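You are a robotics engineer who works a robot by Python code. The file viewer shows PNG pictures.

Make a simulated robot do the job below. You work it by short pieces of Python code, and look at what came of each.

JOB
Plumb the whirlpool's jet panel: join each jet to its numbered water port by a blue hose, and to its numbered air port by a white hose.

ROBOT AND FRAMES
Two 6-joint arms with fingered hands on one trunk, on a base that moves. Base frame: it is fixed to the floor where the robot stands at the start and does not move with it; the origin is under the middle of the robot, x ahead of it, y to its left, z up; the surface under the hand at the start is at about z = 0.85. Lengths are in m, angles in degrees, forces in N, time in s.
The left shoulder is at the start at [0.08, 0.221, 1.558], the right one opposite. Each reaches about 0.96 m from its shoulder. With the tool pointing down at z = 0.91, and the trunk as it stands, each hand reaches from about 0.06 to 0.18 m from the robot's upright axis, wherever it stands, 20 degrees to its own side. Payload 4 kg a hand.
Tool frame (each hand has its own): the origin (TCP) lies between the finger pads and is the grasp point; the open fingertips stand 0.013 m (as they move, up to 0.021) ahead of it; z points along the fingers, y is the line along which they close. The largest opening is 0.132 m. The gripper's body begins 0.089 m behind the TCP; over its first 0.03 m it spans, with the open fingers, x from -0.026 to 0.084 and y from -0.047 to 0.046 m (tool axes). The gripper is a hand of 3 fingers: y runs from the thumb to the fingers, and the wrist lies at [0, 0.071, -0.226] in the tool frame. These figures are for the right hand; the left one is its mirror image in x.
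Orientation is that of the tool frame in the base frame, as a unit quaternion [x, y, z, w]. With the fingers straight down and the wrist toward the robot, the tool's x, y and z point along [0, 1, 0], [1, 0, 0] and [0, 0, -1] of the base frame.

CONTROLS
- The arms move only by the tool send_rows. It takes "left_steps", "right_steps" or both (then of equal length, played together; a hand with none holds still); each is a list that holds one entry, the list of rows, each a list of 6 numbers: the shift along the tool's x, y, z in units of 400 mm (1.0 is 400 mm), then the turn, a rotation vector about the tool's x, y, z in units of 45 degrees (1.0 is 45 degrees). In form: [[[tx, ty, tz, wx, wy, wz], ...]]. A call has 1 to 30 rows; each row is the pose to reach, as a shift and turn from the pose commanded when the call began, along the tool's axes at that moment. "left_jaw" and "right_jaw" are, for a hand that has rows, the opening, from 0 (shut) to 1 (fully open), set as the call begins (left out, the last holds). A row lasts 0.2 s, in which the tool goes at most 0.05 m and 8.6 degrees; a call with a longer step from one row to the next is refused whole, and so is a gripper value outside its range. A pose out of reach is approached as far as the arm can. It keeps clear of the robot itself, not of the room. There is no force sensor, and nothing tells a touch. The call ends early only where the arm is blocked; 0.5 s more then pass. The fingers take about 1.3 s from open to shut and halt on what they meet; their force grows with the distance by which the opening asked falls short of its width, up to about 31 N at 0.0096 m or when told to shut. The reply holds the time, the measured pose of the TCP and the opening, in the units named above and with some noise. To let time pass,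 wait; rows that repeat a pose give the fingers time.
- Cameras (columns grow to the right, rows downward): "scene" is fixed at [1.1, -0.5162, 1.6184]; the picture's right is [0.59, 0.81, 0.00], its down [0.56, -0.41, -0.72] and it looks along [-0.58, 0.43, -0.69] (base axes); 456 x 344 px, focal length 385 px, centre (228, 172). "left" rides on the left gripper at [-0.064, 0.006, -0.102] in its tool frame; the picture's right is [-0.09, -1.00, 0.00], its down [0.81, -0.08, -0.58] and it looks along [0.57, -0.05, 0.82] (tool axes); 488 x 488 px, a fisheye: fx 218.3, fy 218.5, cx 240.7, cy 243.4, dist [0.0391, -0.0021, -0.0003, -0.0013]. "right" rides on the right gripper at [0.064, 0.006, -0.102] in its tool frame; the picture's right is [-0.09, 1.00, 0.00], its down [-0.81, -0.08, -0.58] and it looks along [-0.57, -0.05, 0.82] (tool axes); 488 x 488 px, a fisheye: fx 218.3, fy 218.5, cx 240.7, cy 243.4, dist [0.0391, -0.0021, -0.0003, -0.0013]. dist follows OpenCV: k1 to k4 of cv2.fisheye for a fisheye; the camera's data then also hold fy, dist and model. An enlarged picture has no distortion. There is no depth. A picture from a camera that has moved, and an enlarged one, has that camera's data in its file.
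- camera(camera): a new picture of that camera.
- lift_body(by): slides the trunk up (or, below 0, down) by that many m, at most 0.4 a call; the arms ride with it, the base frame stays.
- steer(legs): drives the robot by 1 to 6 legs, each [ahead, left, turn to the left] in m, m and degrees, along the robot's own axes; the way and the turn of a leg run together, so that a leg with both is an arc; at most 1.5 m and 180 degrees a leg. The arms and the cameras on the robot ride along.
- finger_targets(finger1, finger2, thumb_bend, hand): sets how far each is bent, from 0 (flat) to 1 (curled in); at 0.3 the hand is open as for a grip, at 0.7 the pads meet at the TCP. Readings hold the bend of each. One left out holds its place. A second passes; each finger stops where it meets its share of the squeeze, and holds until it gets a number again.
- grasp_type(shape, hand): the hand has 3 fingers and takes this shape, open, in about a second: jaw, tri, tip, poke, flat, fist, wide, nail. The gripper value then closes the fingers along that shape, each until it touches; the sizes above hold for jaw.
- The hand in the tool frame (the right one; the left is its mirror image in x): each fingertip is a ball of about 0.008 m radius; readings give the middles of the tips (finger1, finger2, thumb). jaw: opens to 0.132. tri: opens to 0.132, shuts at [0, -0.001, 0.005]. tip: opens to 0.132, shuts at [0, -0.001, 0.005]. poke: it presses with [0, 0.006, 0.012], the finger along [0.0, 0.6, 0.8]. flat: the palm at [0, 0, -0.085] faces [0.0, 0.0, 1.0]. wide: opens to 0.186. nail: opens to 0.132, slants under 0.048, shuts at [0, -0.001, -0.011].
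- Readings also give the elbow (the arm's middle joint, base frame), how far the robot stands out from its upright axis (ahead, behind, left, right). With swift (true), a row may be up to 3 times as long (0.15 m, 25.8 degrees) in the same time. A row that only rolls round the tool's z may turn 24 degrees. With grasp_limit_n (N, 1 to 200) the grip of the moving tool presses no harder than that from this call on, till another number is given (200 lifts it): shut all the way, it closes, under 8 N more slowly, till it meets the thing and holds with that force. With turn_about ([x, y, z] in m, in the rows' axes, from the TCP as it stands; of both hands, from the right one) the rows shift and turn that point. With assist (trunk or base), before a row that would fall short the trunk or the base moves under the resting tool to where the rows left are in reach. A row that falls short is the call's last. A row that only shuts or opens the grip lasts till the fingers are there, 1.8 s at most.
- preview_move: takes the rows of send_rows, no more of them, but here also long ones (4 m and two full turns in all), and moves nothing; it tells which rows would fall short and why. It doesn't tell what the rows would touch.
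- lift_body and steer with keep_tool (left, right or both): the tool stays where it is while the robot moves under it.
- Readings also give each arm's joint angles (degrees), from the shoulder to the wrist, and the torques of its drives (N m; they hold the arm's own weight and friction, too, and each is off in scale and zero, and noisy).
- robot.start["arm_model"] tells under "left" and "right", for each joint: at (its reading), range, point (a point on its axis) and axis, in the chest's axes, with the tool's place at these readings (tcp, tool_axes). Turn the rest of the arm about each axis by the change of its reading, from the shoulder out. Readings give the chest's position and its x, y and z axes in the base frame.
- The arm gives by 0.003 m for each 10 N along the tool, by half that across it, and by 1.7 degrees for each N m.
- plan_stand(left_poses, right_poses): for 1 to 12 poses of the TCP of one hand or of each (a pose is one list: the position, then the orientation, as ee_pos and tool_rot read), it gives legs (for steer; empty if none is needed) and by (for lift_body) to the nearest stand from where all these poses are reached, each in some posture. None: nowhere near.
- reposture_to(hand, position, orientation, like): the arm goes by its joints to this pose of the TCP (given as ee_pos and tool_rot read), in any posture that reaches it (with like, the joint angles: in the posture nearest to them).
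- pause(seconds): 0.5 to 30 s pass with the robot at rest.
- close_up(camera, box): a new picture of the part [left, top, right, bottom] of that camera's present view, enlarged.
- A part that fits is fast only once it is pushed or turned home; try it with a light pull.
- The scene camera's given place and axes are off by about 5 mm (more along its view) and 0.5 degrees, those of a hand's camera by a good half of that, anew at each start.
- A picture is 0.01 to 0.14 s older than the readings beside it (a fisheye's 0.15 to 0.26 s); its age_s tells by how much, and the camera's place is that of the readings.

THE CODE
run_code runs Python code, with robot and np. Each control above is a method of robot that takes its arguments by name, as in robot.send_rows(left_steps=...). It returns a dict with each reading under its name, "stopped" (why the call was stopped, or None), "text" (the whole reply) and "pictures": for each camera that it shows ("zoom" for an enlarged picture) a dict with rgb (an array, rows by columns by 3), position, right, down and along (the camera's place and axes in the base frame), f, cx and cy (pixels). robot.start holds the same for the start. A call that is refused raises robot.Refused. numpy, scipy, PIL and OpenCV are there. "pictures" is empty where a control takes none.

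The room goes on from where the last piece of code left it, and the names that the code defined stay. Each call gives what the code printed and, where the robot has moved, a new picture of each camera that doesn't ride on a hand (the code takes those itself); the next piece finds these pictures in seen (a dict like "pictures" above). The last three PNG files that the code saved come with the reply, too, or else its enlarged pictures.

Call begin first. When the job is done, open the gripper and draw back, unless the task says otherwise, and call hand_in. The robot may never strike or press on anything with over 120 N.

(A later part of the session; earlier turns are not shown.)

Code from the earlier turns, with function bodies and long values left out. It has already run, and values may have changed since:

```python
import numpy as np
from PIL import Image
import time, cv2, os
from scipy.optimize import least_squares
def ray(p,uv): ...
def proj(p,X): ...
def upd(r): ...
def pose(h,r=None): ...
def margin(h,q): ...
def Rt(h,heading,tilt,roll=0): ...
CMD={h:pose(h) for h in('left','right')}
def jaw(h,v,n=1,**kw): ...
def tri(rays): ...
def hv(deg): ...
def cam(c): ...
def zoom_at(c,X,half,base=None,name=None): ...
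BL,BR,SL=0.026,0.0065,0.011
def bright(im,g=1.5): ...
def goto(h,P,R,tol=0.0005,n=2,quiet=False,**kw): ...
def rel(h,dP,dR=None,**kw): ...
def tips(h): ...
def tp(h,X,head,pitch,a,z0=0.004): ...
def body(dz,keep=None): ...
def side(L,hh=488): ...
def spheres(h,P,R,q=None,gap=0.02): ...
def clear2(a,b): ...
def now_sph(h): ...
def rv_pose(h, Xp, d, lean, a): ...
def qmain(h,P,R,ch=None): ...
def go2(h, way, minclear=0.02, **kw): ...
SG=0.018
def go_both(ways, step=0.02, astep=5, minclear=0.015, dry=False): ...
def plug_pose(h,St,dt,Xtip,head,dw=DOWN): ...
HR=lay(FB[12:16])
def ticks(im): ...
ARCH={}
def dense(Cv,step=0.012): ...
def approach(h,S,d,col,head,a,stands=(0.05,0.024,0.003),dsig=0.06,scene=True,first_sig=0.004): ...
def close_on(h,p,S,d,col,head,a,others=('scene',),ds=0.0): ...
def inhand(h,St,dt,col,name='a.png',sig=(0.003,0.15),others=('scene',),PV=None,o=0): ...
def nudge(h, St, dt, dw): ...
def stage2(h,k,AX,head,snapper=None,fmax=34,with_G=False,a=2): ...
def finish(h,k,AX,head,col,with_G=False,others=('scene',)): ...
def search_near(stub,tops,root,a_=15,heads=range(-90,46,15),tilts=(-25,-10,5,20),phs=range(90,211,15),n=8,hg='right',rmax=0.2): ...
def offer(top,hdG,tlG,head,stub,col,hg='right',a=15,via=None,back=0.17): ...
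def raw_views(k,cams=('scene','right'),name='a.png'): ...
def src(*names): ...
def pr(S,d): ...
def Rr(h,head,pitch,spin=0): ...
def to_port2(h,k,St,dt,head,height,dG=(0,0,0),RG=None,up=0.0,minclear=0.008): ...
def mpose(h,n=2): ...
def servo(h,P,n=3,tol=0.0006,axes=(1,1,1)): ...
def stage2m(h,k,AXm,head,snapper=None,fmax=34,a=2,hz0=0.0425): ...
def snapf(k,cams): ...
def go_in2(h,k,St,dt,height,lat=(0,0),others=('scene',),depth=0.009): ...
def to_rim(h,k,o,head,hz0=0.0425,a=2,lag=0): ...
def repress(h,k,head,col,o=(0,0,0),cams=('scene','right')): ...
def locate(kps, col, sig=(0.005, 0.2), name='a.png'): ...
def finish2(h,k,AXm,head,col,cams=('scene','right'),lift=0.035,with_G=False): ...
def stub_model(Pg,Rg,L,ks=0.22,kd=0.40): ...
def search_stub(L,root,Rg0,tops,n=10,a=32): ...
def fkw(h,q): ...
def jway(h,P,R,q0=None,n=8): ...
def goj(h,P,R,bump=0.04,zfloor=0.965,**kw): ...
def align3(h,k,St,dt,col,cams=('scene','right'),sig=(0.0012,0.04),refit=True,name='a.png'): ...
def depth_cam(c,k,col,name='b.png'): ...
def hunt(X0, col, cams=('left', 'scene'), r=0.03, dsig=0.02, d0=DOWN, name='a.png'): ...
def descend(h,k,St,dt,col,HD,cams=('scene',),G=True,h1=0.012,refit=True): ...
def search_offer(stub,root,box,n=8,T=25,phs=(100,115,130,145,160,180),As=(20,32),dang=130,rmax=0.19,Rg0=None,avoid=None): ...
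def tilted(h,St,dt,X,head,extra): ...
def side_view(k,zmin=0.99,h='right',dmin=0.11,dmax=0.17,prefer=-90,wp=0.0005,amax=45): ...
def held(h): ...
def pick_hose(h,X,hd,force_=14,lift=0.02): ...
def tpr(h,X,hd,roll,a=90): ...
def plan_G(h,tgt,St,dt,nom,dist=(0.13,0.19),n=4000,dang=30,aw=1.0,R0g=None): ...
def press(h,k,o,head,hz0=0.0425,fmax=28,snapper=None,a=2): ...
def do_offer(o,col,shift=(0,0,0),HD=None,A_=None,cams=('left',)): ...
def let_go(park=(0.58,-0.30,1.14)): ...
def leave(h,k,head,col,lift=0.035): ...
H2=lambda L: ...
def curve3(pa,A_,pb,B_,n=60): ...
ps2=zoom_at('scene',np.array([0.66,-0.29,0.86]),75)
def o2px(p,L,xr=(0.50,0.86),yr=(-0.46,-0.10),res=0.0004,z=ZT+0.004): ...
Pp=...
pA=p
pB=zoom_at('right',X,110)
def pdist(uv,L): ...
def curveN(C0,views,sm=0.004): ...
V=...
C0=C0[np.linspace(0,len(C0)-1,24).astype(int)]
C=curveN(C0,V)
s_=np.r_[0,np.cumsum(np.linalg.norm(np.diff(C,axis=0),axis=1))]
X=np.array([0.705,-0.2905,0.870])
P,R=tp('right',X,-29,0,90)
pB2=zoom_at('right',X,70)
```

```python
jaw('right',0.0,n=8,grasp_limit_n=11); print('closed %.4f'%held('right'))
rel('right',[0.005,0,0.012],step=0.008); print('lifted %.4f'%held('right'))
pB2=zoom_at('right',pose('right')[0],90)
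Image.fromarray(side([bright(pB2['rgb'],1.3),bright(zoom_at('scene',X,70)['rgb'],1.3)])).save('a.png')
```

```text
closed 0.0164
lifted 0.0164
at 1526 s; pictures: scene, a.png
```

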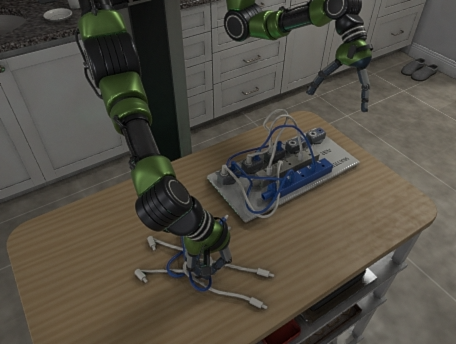

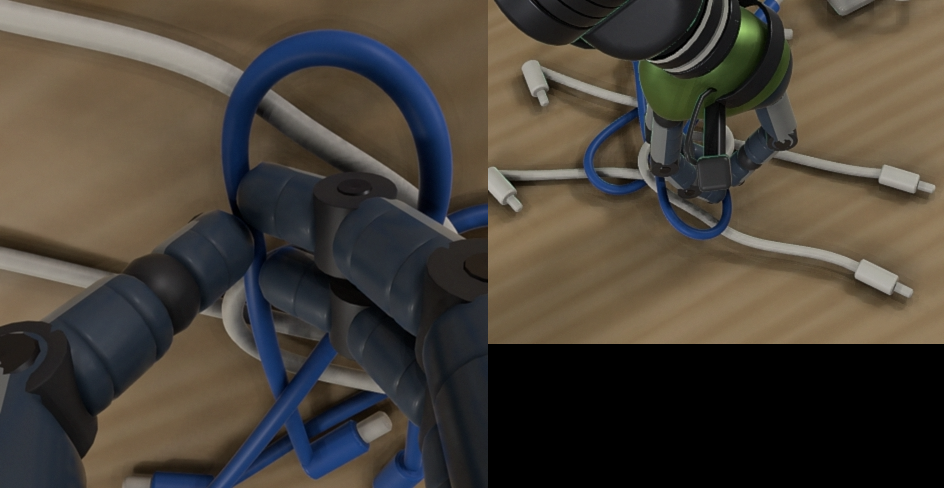

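```python
rel('right',[0.0,-0.005,0.05],step=0.012); rel('right',[-0.01,0,0.05],step=0.012); upd(robot.pause(seconds=0.8)); print('%.4f'%held('right'))
pB2=cam('right')
Image.fromarray(side([bright(pB2['rgb'],1.3),bright(zoom_at('scene',np.array([0.67,-0.29,0.9]),80)['rgb'],1.3)])).save('a.png')
```

```text
0.0164
at 1530 s; pictures: scene, a.png
```

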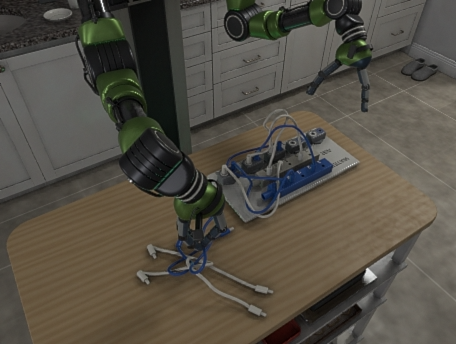

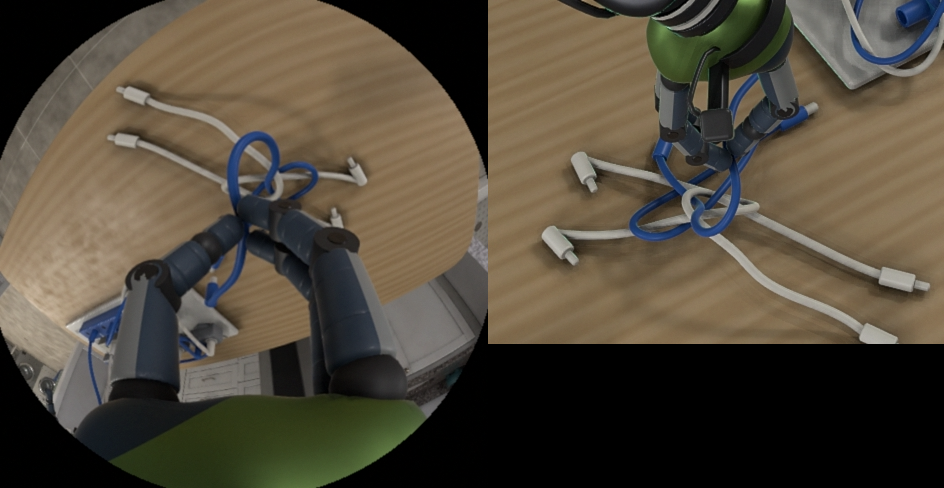

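```python
rel('right',[-0.01,0.0,0.05],step=0.012); rel('right',[-0.01,0,0.04],step=0.012); upd(robot.pause(seconds=0.8)); print('%.4f'%held('right'),pose('right')[0])
pB2=zoom_at('right',np.array([0.68,-0.30,0.94]),130)
Image.fromarray(side([bright(pB2['rgb'],1.3),bright(zoom_at('scene',np.array([0.67,-0.29,0.95]),80)['rgb'],1.3)])).save('a.png')
```

```text
0.0153 [ 0.6789 -0.2957  1.0746]
at 1534 s; pictures: scene, a.png
```

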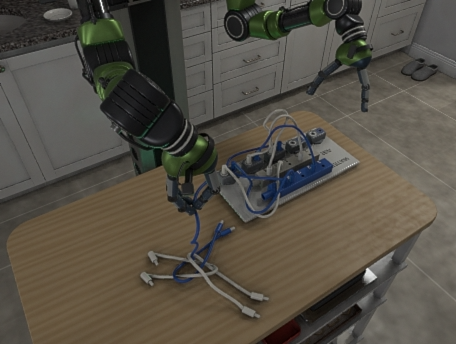

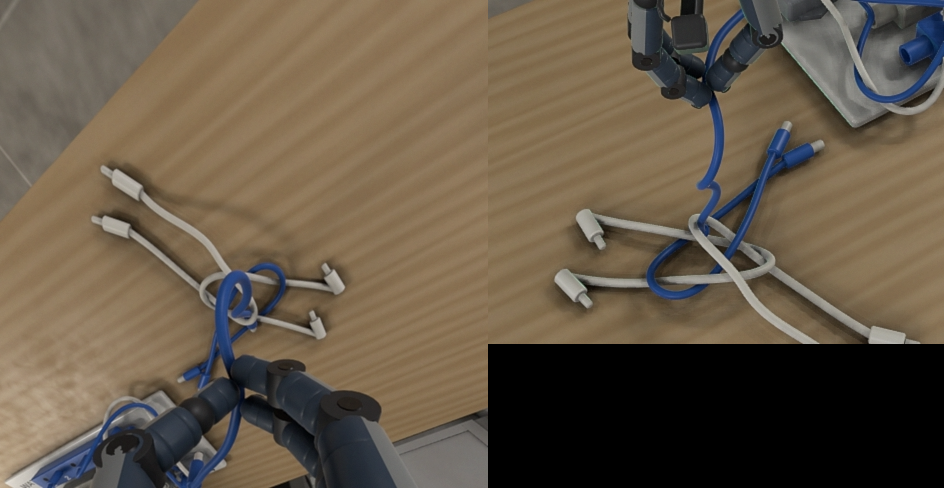

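```python
rel('right',[0.015,0.0,0.05],step=0.01); upd(robot.pause(seconds=0.8)); print('%.4f'%held('right'),pose('right')[0])
pB2=zoom_at('right',np.array([0.68,-0.30,0.94]),90)
Image.fromarray(side([bright(pB2['rgb'],1.3),bright(zoom_at('scene',np.array([0.68,-0.29,0.98]),80)['rgb'],1.3)])).save('a.png')
```

```text
0.0153 [ 0.6953 -0.2959  1.1245]
at 1540 s; pictures: scene, a.png
```

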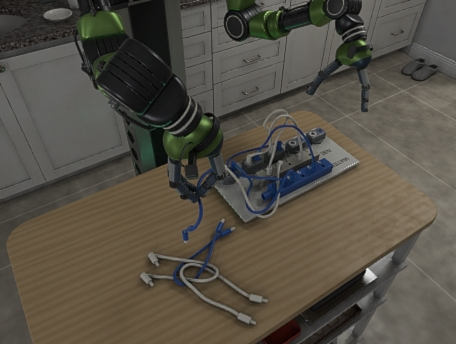

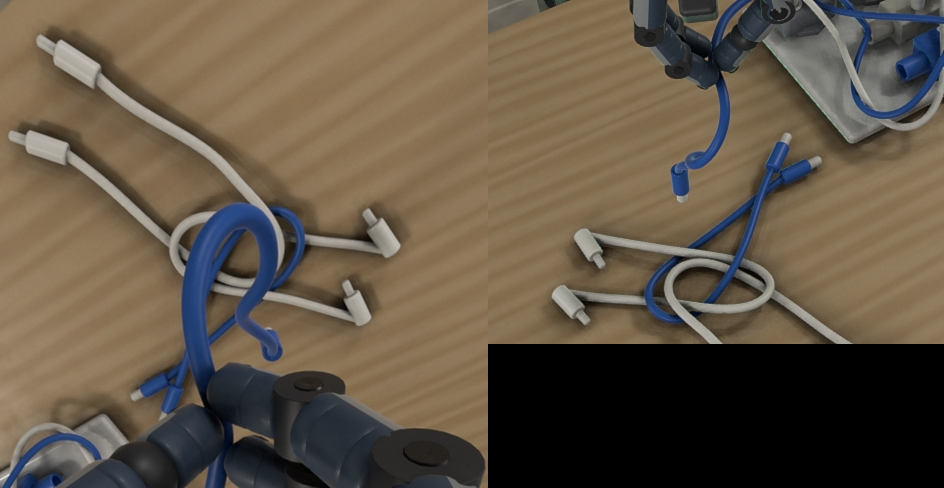

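```python
body(0.04); upd(robot.pause(seconds=1.5))
Pg,Rg=pose('right'); print(Pg)
pr=zoom_at('right',Pg+[0,0,-0.06],130); s2=zoom_at('scene',Pg+[-0.02,0,-0.06],70)
Image.fromarray(ticks(cv2.resize(bright(pr['rgb'],1.3),None,fx=2,fy=2,interpolation=cv2.INTER_CUBIC))).save('a.png')
Image.fromarray(ticks(cv2.resize(bright(s2['rgb'],1.3),None,fx=2,fy=2,interpolation=cv2.INTER_CUBIC))).save('b.png')
```

```text
chest [0.0053, 0.0001, 1.5081] None
[ 0.6967 -0.2947  1.1641]
at 1543 s; pictures: scene, a.png, b.png
```

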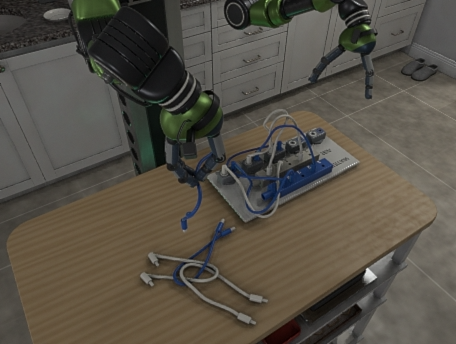

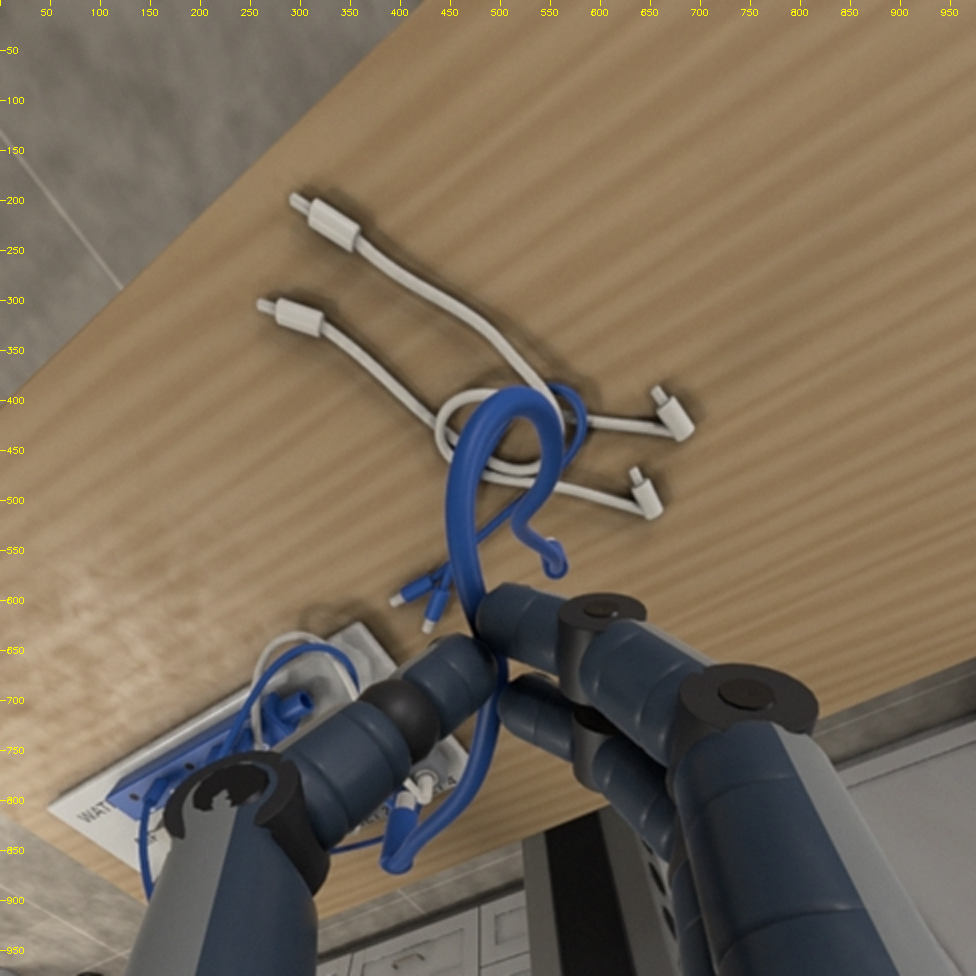

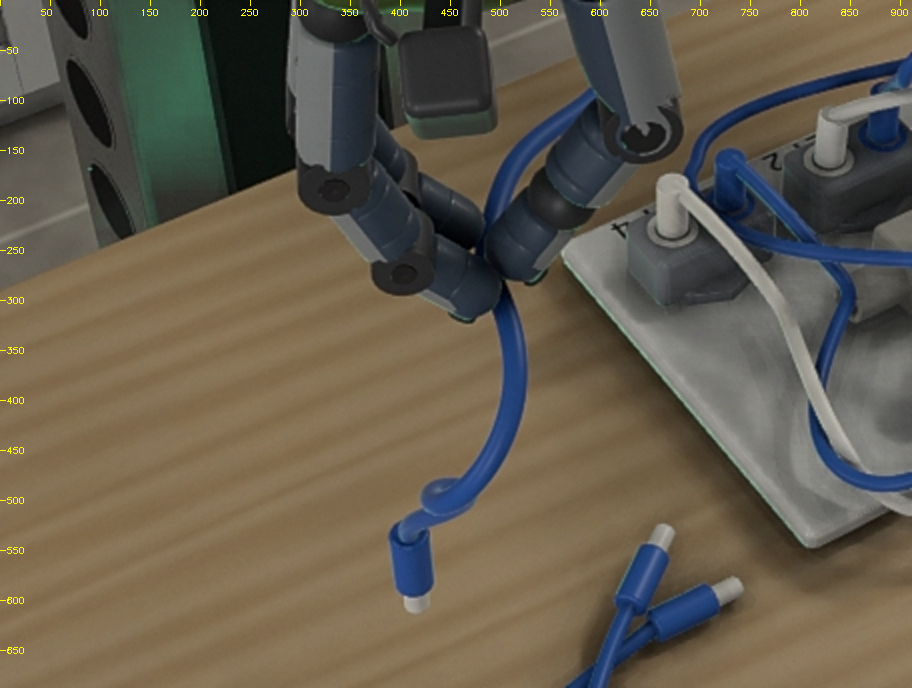

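```python
top=tri([ray(pr,(555/2,567/2)),ray(s2,(410/2,533/2))]); print(top, top[0]-Pg)
La=H2([(488,640),(465,570),(460,500),(472,445),(497,410),(520,401),(543,415),(550,450),(540,490),(520,520),(532,540),(553,565)])
Lb=H2([(503,295),(513,350),(512,410),(495,460),(468,495),(445,505),(432,497),(445,487),(462,495),(455,510),(425,518),(408,533)])
Cc=curve3(pr,La,s2,Lb); print(np.round(Cc-Pg,3).tolist())
print(CMD['left'][0], pose('left')[0])
```

```text
(array([ 0.6434, -0.3015,  0.9915]), [0.4, 0.4]) [-0.0533 -0.0068 -0.1726]
[[-0.003, 0.004, -0.03], [0.006, 0.0, -0.03], [0.015, -0.004, -0.031], [0.024, -0.009, -0.03], [0.03, -0.014, -0.032], [0.035, -0.019, -0.035], [0.037, -0.025, -0.04], [0.037, -0.031, -0.046], [0.03, -0.035, -0.054], [0.02, -0.033, -0.063], [0.009, -0.025, -0.078], [-0.004, -0.014, -0.102], [-0.026, -0.01, -0.134], [-0.047, -0.008, -0.163]]
[0.5635 0.2272 1.0777] [0.5634 0.2268 1.0781]
at 1543 s; pictures: none, as the robot has not moved
```

```python
P,R=tp('left',[0.65,0.29,1.05],112,90,35)
go2('left',(P,R),jaw=0.25,step=0.025)
way=[(np.array([0.68,-0.2,1.25]),Rt('right',-5,25)),(np.array([0.66,-0.04,1.28]),Rt('right',30,45)),(np.array([0.63,0.10,1.23]),Rt('right',58,55))]
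for w in way: print(np.round(qmain('right',*w)),margin('right',qmain('right',*w)))
go2('right',way,step=0.02,astep=4); upd(robot.pause(seconds=1.5)); print('%.4f'%held('right'))
Pg,Rg=pose('right'); X0=Pg+[0.02,0.05,-0.16]
pl=zoom_at('left',X0,130); s2=zoom_at('scene',Pg+[0,0.02,-0.08],60)
Image.fromarray(side([ticks(bright(pl['rgb'],1.3)),ticks(bright(s2['rgb'],1.3))])).save('a.png')
```

```text
left at [0.6476 0.294  1.0524] err mm [-1.5  1.9 -0.9] ang 0.3 gap 0.039 q [  20.   17.   92.   28.  -66. -167.]
[   5.   35.    0.  104.   42. -108.  106.] 7.208722471832758
[  -5.   31.    0.  108.   58. -106.   82.] 9.493899293280037
[ -14.   30.    0.   93.   68. -104.   55.] 11.123066407353875
right at [0.6297 0.1009 1.2308] err mm [-0.3  0.9  0.8] ang 0.2 gap 0.0 q [ -14.   30.   94.   68. -104.   56.]
0.0152
at 1552 s; pictures: scene, a.png
```

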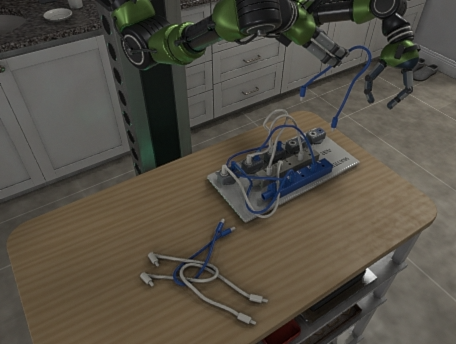

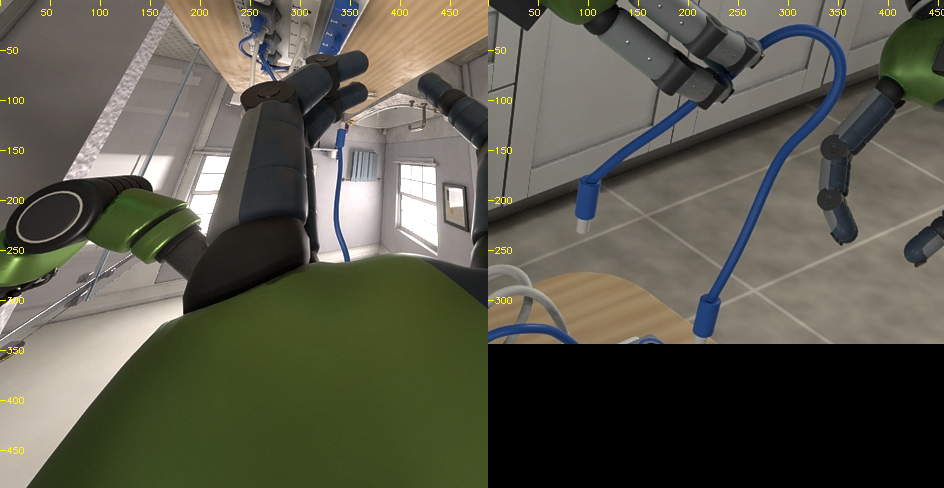

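```python
top=tri([ray(pl,(341,147)),ray(s2,(221,299))]); print(top, top[0]-Pg)
Cc=curve3(pl,[(341,147),(339,190),(339,230),(347,260)],s2,[(221,299),(250,245),(280,175),(300,148)],n=30); print(np.round(Cc-top[0],3).tolist())
S,d=hunt(top[0]-[0,0,BL],'b',r=0.01)
```

```text
(array([0.6597, 0.1041, 1.0826]), [1.4, 1.4]) [ 0.0295  0.0028 -0.1482]
[[0.001, -0.0, 0.003], [0.002, 0.003, 0.02], [0.002, 0.009, 0.037], [0.003, 0.014, 0.054], [0.006, 0.014, 0.074], [0.006, 0.02, 0.089], [0.013, 0.017, 0.107], [0.034, -0.018, 0.136]]
S [0.6582 0.1054 1.0564] d [-0.0004  0.0016 -1.    ] [0.58 0.61] from G [ 0.028   0.0041 -0.1744]
at 1552 s; pictures: a.png
```

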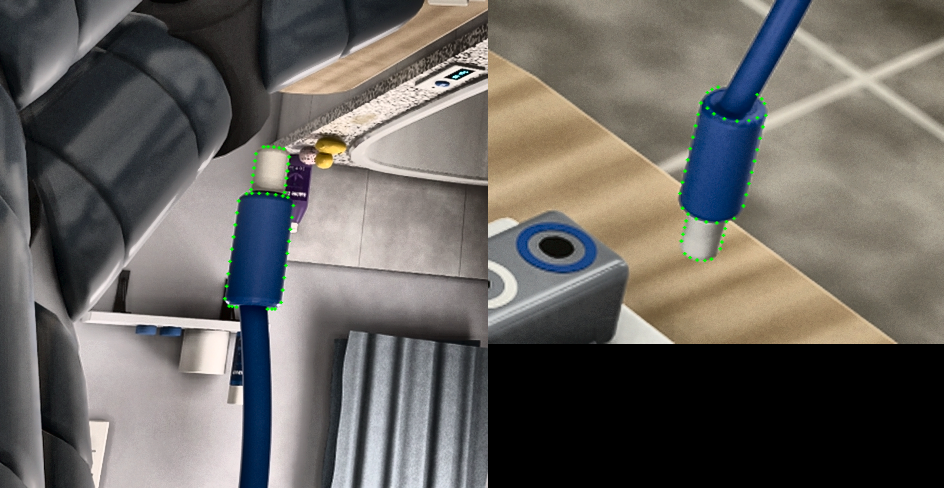

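```python
Pn,Rn=np.array([0.64,0.09,1.19]),Rt('right',60,75); q=qmain('right',Pn,Rn); print(np.round(q),margin('right',q))
go2('right',(Pn,Rn),step=0.015,astep=4); upd(robot.pause(seconds=2))
Pg,Rg=pose('right')
S,d=hunt(Pg+[0.04,0.025,-0.165],'b',r=0.03)
s2=zoom_at('scene',Pg+[0,0.02,-0.08],60); Image.fromarray(ticks(bright(s2['rgb'],1.3))).save('b.png')
P,R=rv_pose('left',S-SG*d,d,hv(100),33); q=qmain('left',P,R); print(np.round(q),margin('left',q),clear2(spheres('left',P,R,q,0.03),now_sph('right')))
```

```text
[ -9.  23.   0.  85.  80. -95.  27.] 20.037329706561096
right at [0.64   0.0907 1.1897] err mm [ 0.   0.7 -0.3] ang 0.5 gap 0.0 q [-10.  23.  86.  79. -95.  28.]
S [0.6742 0.1127 1.0289] d [-0.002   0.0005 -1.    ] [0.51 0.62] from G [ 0.0341  0.0222 -0.1608]
[   0.   21.    0.   87.   20.  -62. -160.] 12.054902696952695 0.04060077673854931
at 1556 s; pictures: scene, a.png, b.png
```

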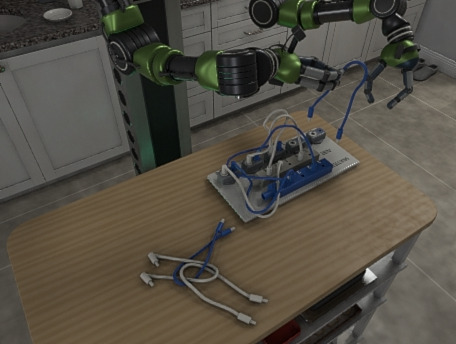

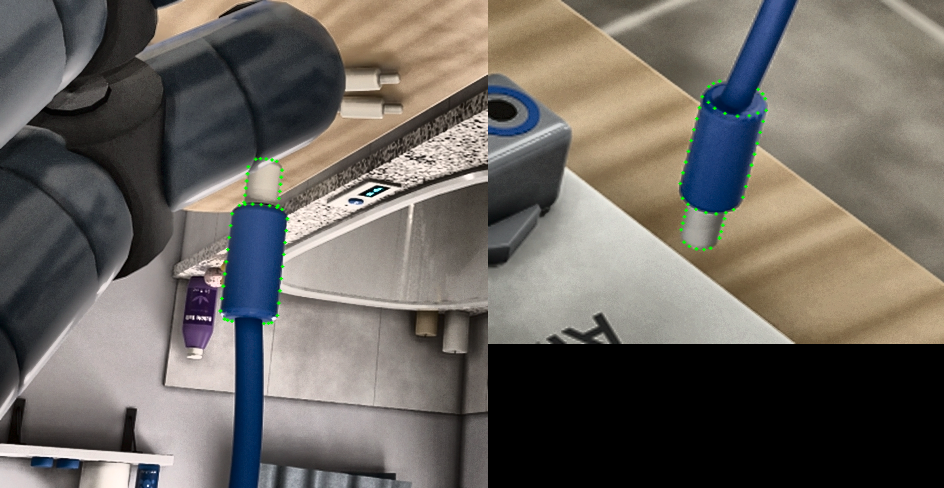

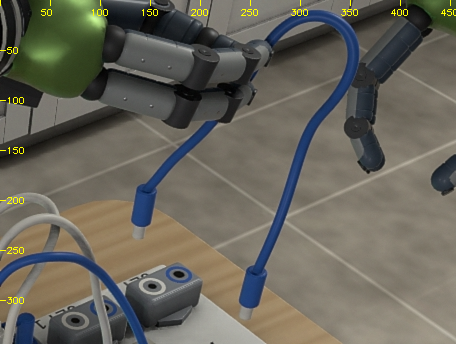

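```python
HD=100; A_=34; col='b'
S,d,p=approach('left',S,d,col,HD,A_,stands=(0.04,0.016,0.003),dsig=0.02)
```

```text
0.04 [0.6746 0.1131 1.0292] [-0.01  0.01 -1.  ] moved [0.4 0.4 0.2] [0.66 0.66]
0.016 [0.6747 0.1117 1.0298] [-0.01  0.   -1.  ] moved [ 0.1 -1.4  0.6] [0.66 0.65 0.65]
0.003 [0.674  0.1124 1.0281] [-0.01  0.01 -1.  ] moved [-0.7  0.7 -1.8] [0.66 0.62 0.65]
in tool (array([0.0031, 0.0036, 0.0073]), array([-0.5595,  0.    ,  0.8288]))
at 1563 s; pictures: scene, a.png
```

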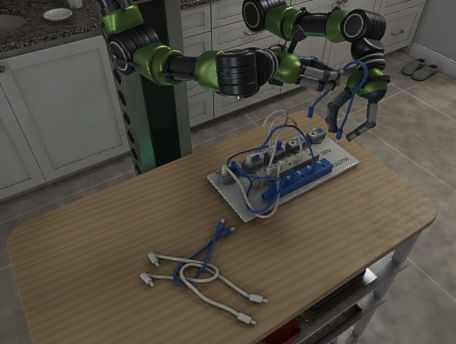

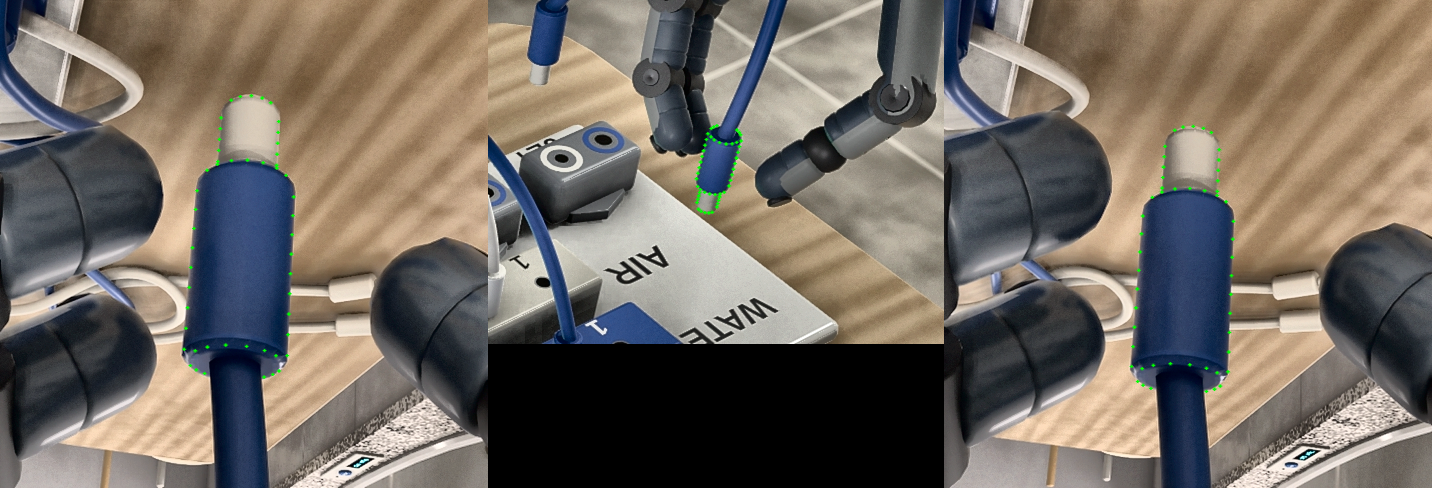

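```python
St,dt,PV=close_on('left',p,S,d,col,HD,A_,ds=0)
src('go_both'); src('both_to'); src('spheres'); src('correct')
```

```text
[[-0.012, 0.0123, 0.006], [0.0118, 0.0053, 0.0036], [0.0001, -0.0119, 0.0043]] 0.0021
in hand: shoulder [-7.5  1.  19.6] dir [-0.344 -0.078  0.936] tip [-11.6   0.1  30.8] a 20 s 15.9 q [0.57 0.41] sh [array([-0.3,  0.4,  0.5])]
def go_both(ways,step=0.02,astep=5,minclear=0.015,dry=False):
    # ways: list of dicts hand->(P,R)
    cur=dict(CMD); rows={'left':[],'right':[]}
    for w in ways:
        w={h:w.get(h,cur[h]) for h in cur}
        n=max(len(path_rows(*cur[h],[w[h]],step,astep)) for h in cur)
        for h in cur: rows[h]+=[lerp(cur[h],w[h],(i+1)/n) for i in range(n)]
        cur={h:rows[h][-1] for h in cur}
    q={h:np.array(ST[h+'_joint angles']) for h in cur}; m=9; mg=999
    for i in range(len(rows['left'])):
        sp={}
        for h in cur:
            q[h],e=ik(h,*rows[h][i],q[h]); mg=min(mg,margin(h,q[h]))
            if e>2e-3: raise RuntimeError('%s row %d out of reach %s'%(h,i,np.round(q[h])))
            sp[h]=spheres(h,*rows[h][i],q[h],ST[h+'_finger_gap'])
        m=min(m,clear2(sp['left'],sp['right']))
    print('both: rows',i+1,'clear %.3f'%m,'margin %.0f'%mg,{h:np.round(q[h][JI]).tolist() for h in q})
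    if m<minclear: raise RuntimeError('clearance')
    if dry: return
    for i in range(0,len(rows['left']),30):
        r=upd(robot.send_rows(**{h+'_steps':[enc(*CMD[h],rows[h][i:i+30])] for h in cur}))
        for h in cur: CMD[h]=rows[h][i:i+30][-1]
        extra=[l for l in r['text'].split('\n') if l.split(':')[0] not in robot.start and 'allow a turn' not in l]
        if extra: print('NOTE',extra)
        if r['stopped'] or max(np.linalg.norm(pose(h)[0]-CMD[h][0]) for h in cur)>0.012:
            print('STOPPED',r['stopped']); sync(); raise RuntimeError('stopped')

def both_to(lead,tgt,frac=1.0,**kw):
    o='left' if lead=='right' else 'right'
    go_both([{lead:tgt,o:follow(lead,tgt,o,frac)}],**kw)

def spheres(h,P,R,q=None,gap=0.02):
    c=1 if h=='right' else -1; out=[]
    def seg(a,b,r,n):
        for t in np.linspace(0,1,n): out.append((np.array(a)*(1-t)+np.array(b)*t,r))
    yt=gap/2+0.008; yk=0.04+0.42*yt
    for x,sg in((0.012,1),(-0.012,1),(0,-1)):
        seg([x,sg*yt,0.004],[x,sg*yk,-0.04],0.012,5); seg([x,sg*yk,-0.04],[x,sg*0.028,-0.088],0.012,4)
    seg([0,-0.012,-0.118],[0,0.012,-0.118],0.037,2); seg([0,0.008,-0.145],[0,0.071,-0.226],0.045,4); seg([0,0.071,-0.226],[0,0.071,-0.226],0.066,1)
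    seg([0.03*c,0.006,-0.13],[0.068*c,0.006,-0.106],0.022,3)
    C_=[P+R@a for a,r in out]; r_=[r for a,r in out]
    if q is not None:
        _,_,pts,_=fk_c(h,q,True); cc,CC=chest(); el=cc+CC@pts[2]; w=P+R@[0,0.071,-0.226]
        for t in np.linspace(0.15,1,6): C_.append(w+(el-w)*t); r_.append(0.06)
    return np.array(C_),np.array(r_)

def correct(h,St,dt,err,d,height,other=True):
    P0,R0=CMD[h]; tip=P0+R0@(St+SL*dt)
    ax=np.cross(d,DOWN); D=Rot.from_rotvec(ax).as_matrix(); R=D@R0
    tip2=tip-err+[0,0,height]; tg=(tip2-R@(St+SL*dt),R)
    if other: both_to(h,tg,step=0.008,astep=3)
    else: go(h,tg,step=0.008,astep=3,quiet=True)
at 1567 s; pictures: scene, a.png
```

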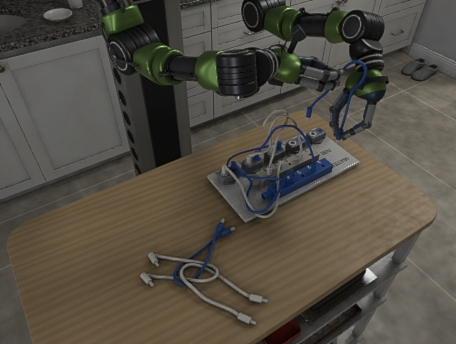

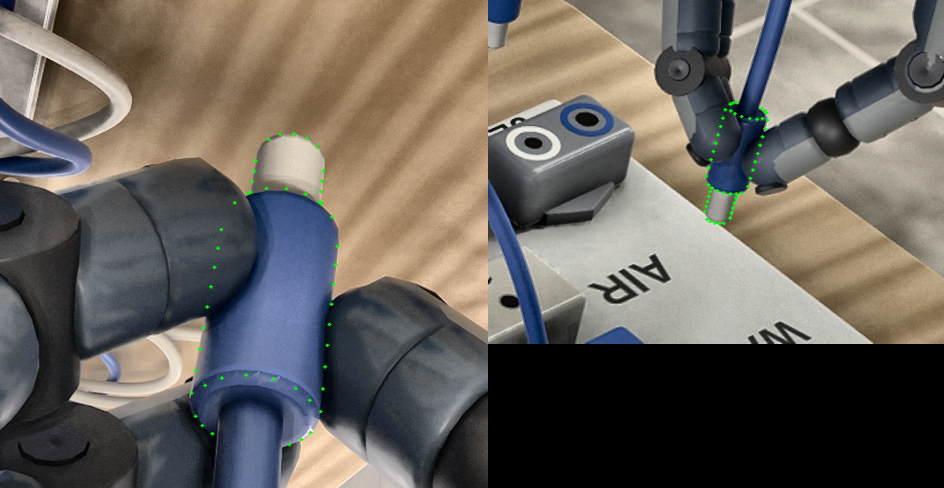

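```python
k='W3'; HD=100
tgt=plug_pose('left',St,dt,HR[k],HD); q=qmain('left',*tgt); print(np.round(q),margin('left',q))
g=plan_G('left',tgt,St,dt,nom=(0.045,-0.05,0.15),dist=(0.14,0.175),dang=20)
t1=plug_pose('left',St,dt,HR[k]+[0.075,0.0,0.06],HD); t2=plug_pose('left',St,dt,HR[k]+[0.075,0.0,0.02],HD)
ways=[{'left':t1,'right':(g[0]+[0.04,0,0.06],g[1])},{'left':t2,'right':(g[0]+[0.04,0,0.02],g[1])}]
go_both(ways,step=0.012,astep=4,dry=True)
sl=spheres('left',*tgt,q,0.01)
for a in ARCH: print(a,'%.3f'%clear2(sl,(dense(ARCH[a]),np.full(len(dense(ARCH[a])),0.003))))
```

```text
[ -10.   18.    0.   75.    5.  -53. -155.] 16.852145713686014
G (array([ 0.05 , -0.051,  0.155]), array([-0., -1.,  2.]), np.float64(0.05), np.float64(0.05)) [0.678 0.014 1.086]
both: rows 14 clear 0.040 margin 12 {'left': [-9.0, 31.0, 57.0, 6.0, -49.0, -157.0], 'right': [-1.0, 38.0, 46.0, 77.0, -100.0, 1.0]}
W4 0.008
A4 0.030
W5 0.041
A5 0.046
A2 -0.002
W2 -0.009
at 1567 s; pictures: none, as the robot has not moved
```

```python
go_both(ways,step=0.012,astep=4); upd(robot.pause(seconds=1.0))
St,dt,PV=inhand('left',St,dt,col)
Image.fromarray(side([bright(cam('left')['rgb'],1.3),bright(zoom_at('scene',np.array([0.64,0.04,0.98]),70)['rgb'],1.3)])).save('b.png')
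```

```text
both: rows 14 clear 0.040 margin 12 {'left': [-9.0, 31.0, 57.0, 6.0, -49.0, -157.0], 'right': [-1.0, 38.0, 46.0, 77.0, -100.0, 1.0]}
in hand: shoulder [-6.6  1.  19.6] dir [-0.309 -0.086  0.947] tip [-10.3  -0.1  31. ] a 18 s 15.8 q [0.56 0.42] sh [array([-0.9, -0. ,  0.7])]
at 1573 s; pictures: scene, a.png, b.png
```

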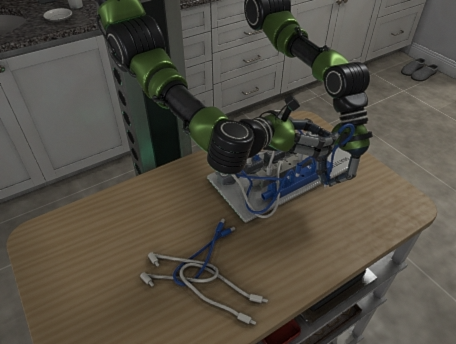

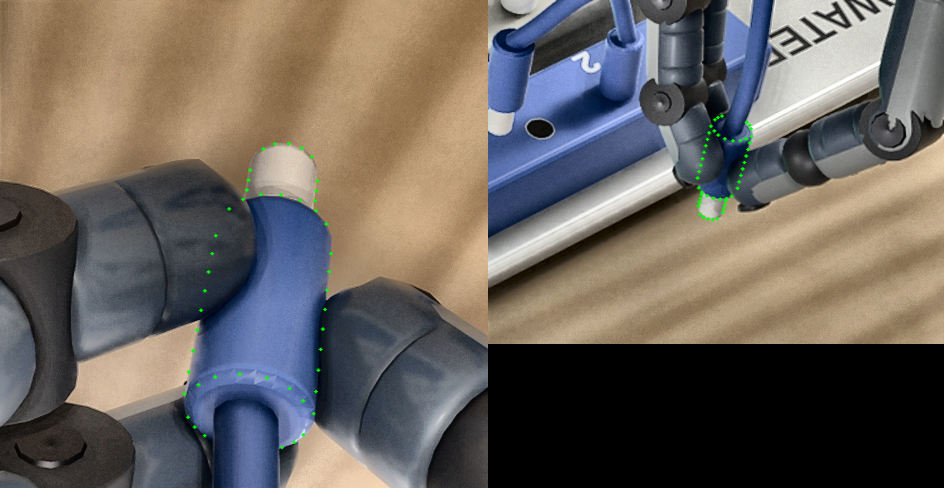

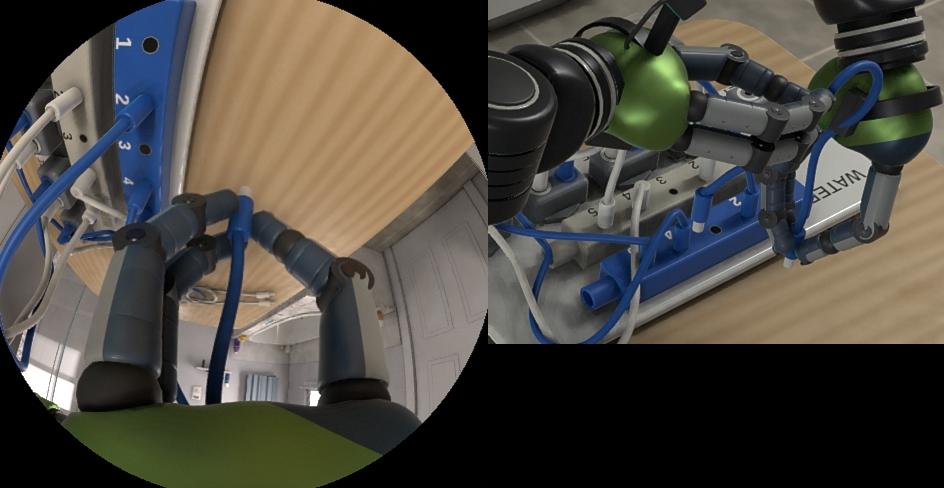

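```python
t3=plug_pose('left',St,dt,HR[k]+[0.0,0.0,0.016],HD)
go_both([{'left':t3,'right':(g[0]+[0.0,0,0.016],g[1])}],step=0.008,astep=3); upd(robot.pause(seconds=0.8))
St,dt,PV=inhand('left',St,dt,col)
Image.fromarray(side([bright(cam('left')['rgb'],1.3),bright(zoom_at('scene',np.array([0.62,0.05,0.95]),45)['rgb'],1.3)])).save('b.png')
```

```text
both: rows 10 clear 0.040 margin 14 {'left': [-11.0, 18.0, 78.0, 2.0, -57.0, -154.0], 'right': [-1.0, 29.0, 61.0, 78.0, -101.0, 7.0]}
in hand: shoulder [-6.8  0.4 19.9] dir [-0.317 -0.172  0.933] tip [-10.6  -1.6  31.1] a 19 s 16.3 q [0.57 0.43] sh [array([-0.5,  0.2,  0.5])]
at 1580 s; pictures: scene, a.png, b.png
```

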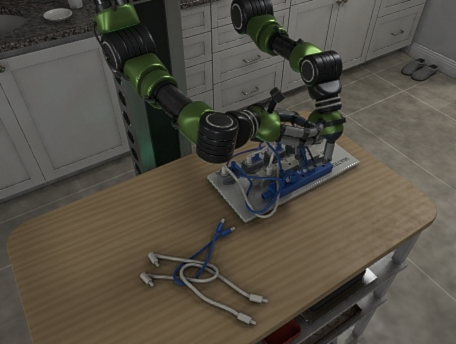

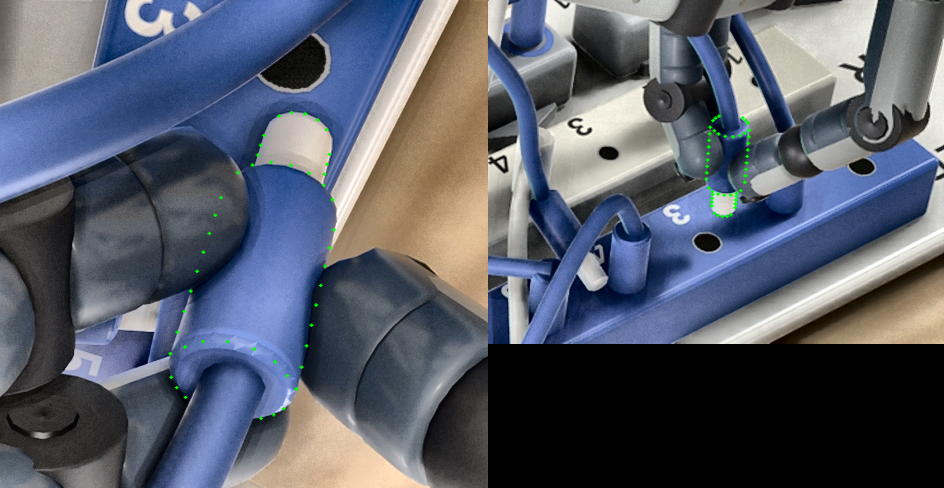

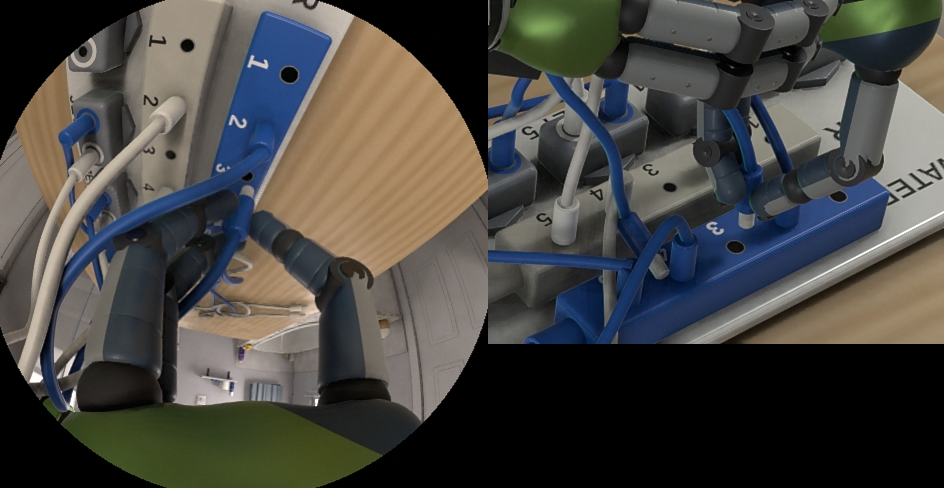

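```python
Pn,Rn=np.array([0.690,0.005,1.095]),Rt('right',62,48); q=qmain('right',Pn,Rn); print(np.round(q),margin('right',q))
go2('right',(Pn,Rn),step=0.008,astep=3); upd(robot.pause(seconds=0.8))
St,dt,PV=inhand('left',St,dt,col)
Image.fromarray(side([bright(cam('left')['rgb'],1.3),bright(zoom_at('scene',np.array([0.64,0.03,0.98]),60)['rgb'],1.3)])).save('b.png')
```

```text
[  -4.   36.    0.   63.   60. -108.   30.] 6.527715531193621
right at [0.6899 0.0032 1.0951] err mm [-0.1 -1.8  0.1] ang 0.4 gap 0.0 q [  -4.   35.   65.   61. -109.   31.]
in hand: shoulder [-6.8  0.4 19.9] dir [-0.318 -0.174  0.932] tip [-10.6  -1.7  31.1] a 19 s 16.3 q [0.57 0.43] sh [array([-0.6,  0.1,  0.6])]
at 1588 s; pictures: scene, a.png, b.png
```

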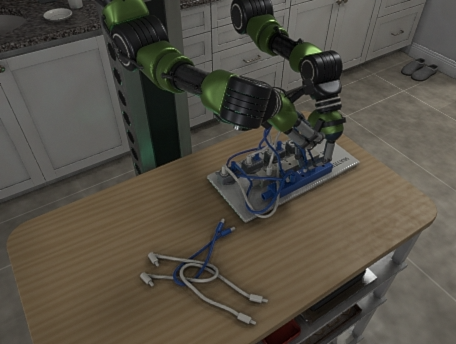

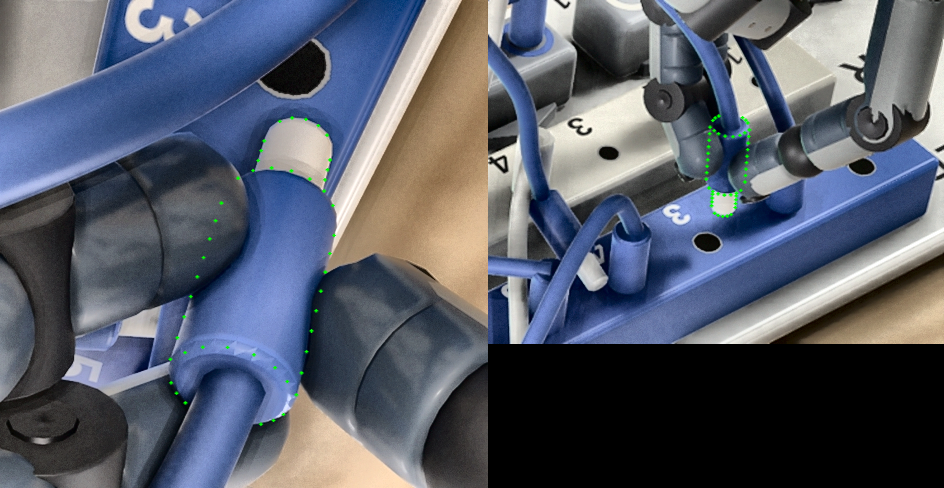

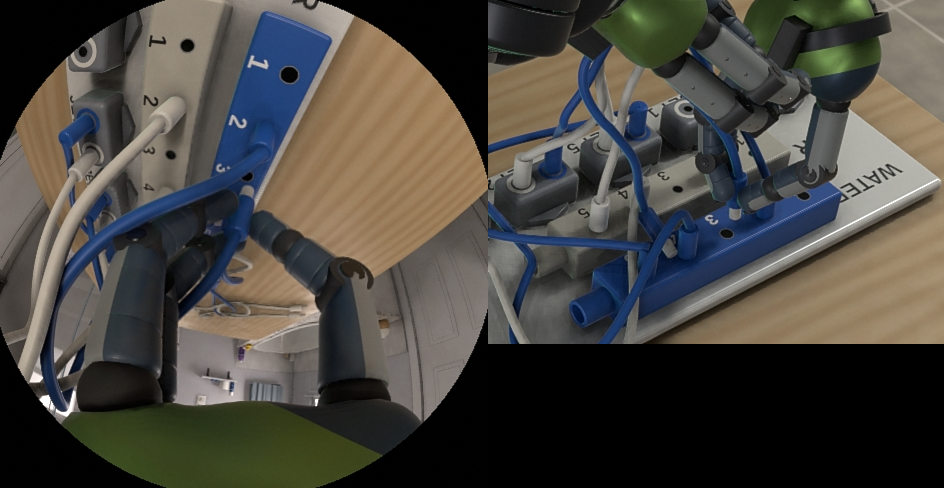

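```python
print('%.4f'%held('right'))
go2('right',(np.array([0.70,-0.08,1.13]),Rt('right',40,35)),step=0.015,astep=5,jaw=1.0)
goj('right',np.array([0.68,-0.17,1.06]),Rt('right',-50,-25),bump=0.02)
upd(robot.pause(seconds=0.6))
pr=zoom_at('right',np.array([0.60,0.03,0.97]),90); s2=zoom_at('scene',np.array([0.60,0.03,0.98]),55)
Image.fromarray(ticks(cv2.resize(bright(pr['rgb'],1.3),None,fx=2,fy=2,interpolation=cv2.INTER_CUBIC))).save('a.png')
Image.fromarray(ticks(cv2.resize(bright(s2['rgb'],1.3),None,fx=2,fy=2,interpolation=cv2.INTER_CUBIC))).save('b.png')
```

```text
0.0069
right at [ 0.6998 -0.0796  1.1308] err mm [-0.2  0.4  0.8] ang 0.3 gap 0.1313 q [  -0.   33.   81.   55. -108.   59.]
right at [ 0.6798 -0.1692  1.0601] err mm [-0.2  0.8  0.1] ang 0.2 gap 0.1313 q [  6.  38.  63.  44. -86. 146.]
at 1596 s; pictures: scene, a.png, b.png
```

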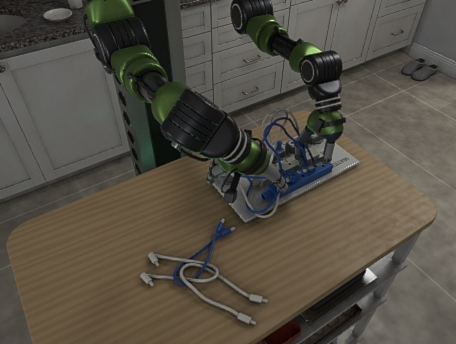

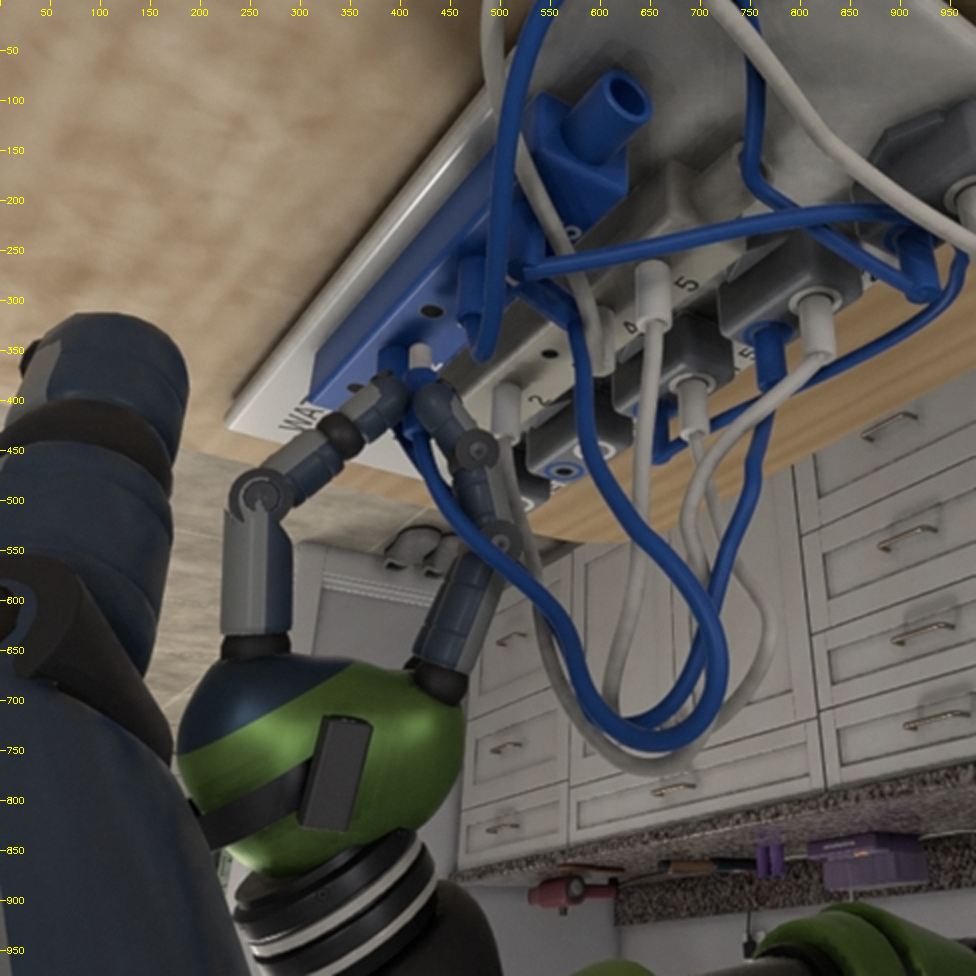

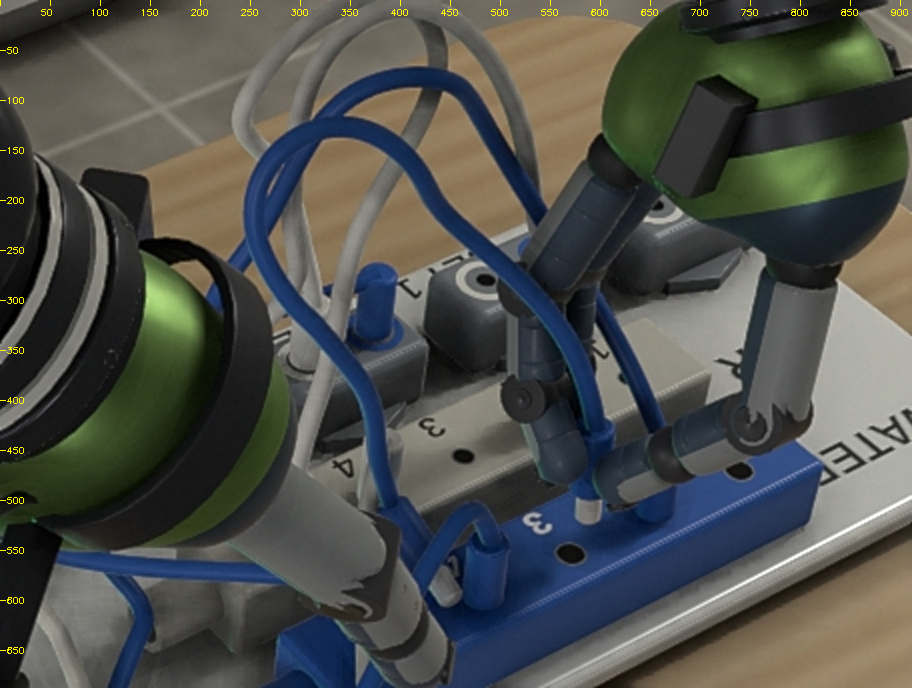

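```python
err,d=descend('left',k,St,dt,col,HD,cams=('scene','right'),G=False)
```

```text
[('left', [0.8, -0.2, -0.2], 1, False), ('scene', [0.2, -0.0, 0.1], 2, True), ('right', [-1.5, 0.5, 0.2], 3, True)]
tip-hole: kinematic [ 2.4  2.4 13.7] fitted [ 2.3  1.8 13.3] tilt [0.7 0.7] [0.52 0.43 0.46]
[('left', [0.0, 0.0, 0.0], 0, False), ('scene', [-0.1, 0.0, 0.1], 1, False), ('right', [-1.1, -0.0, 0.4], 2, False)]
tip-hole: kinematic [-0.2  0.6  1.5] fitted [-0.3  0.2  1.4] tilt [ 0.2 -1. ] [0.45 0.36 0.36]
at 1599 s; pictures: scene, c.png, a.png, b.png
```

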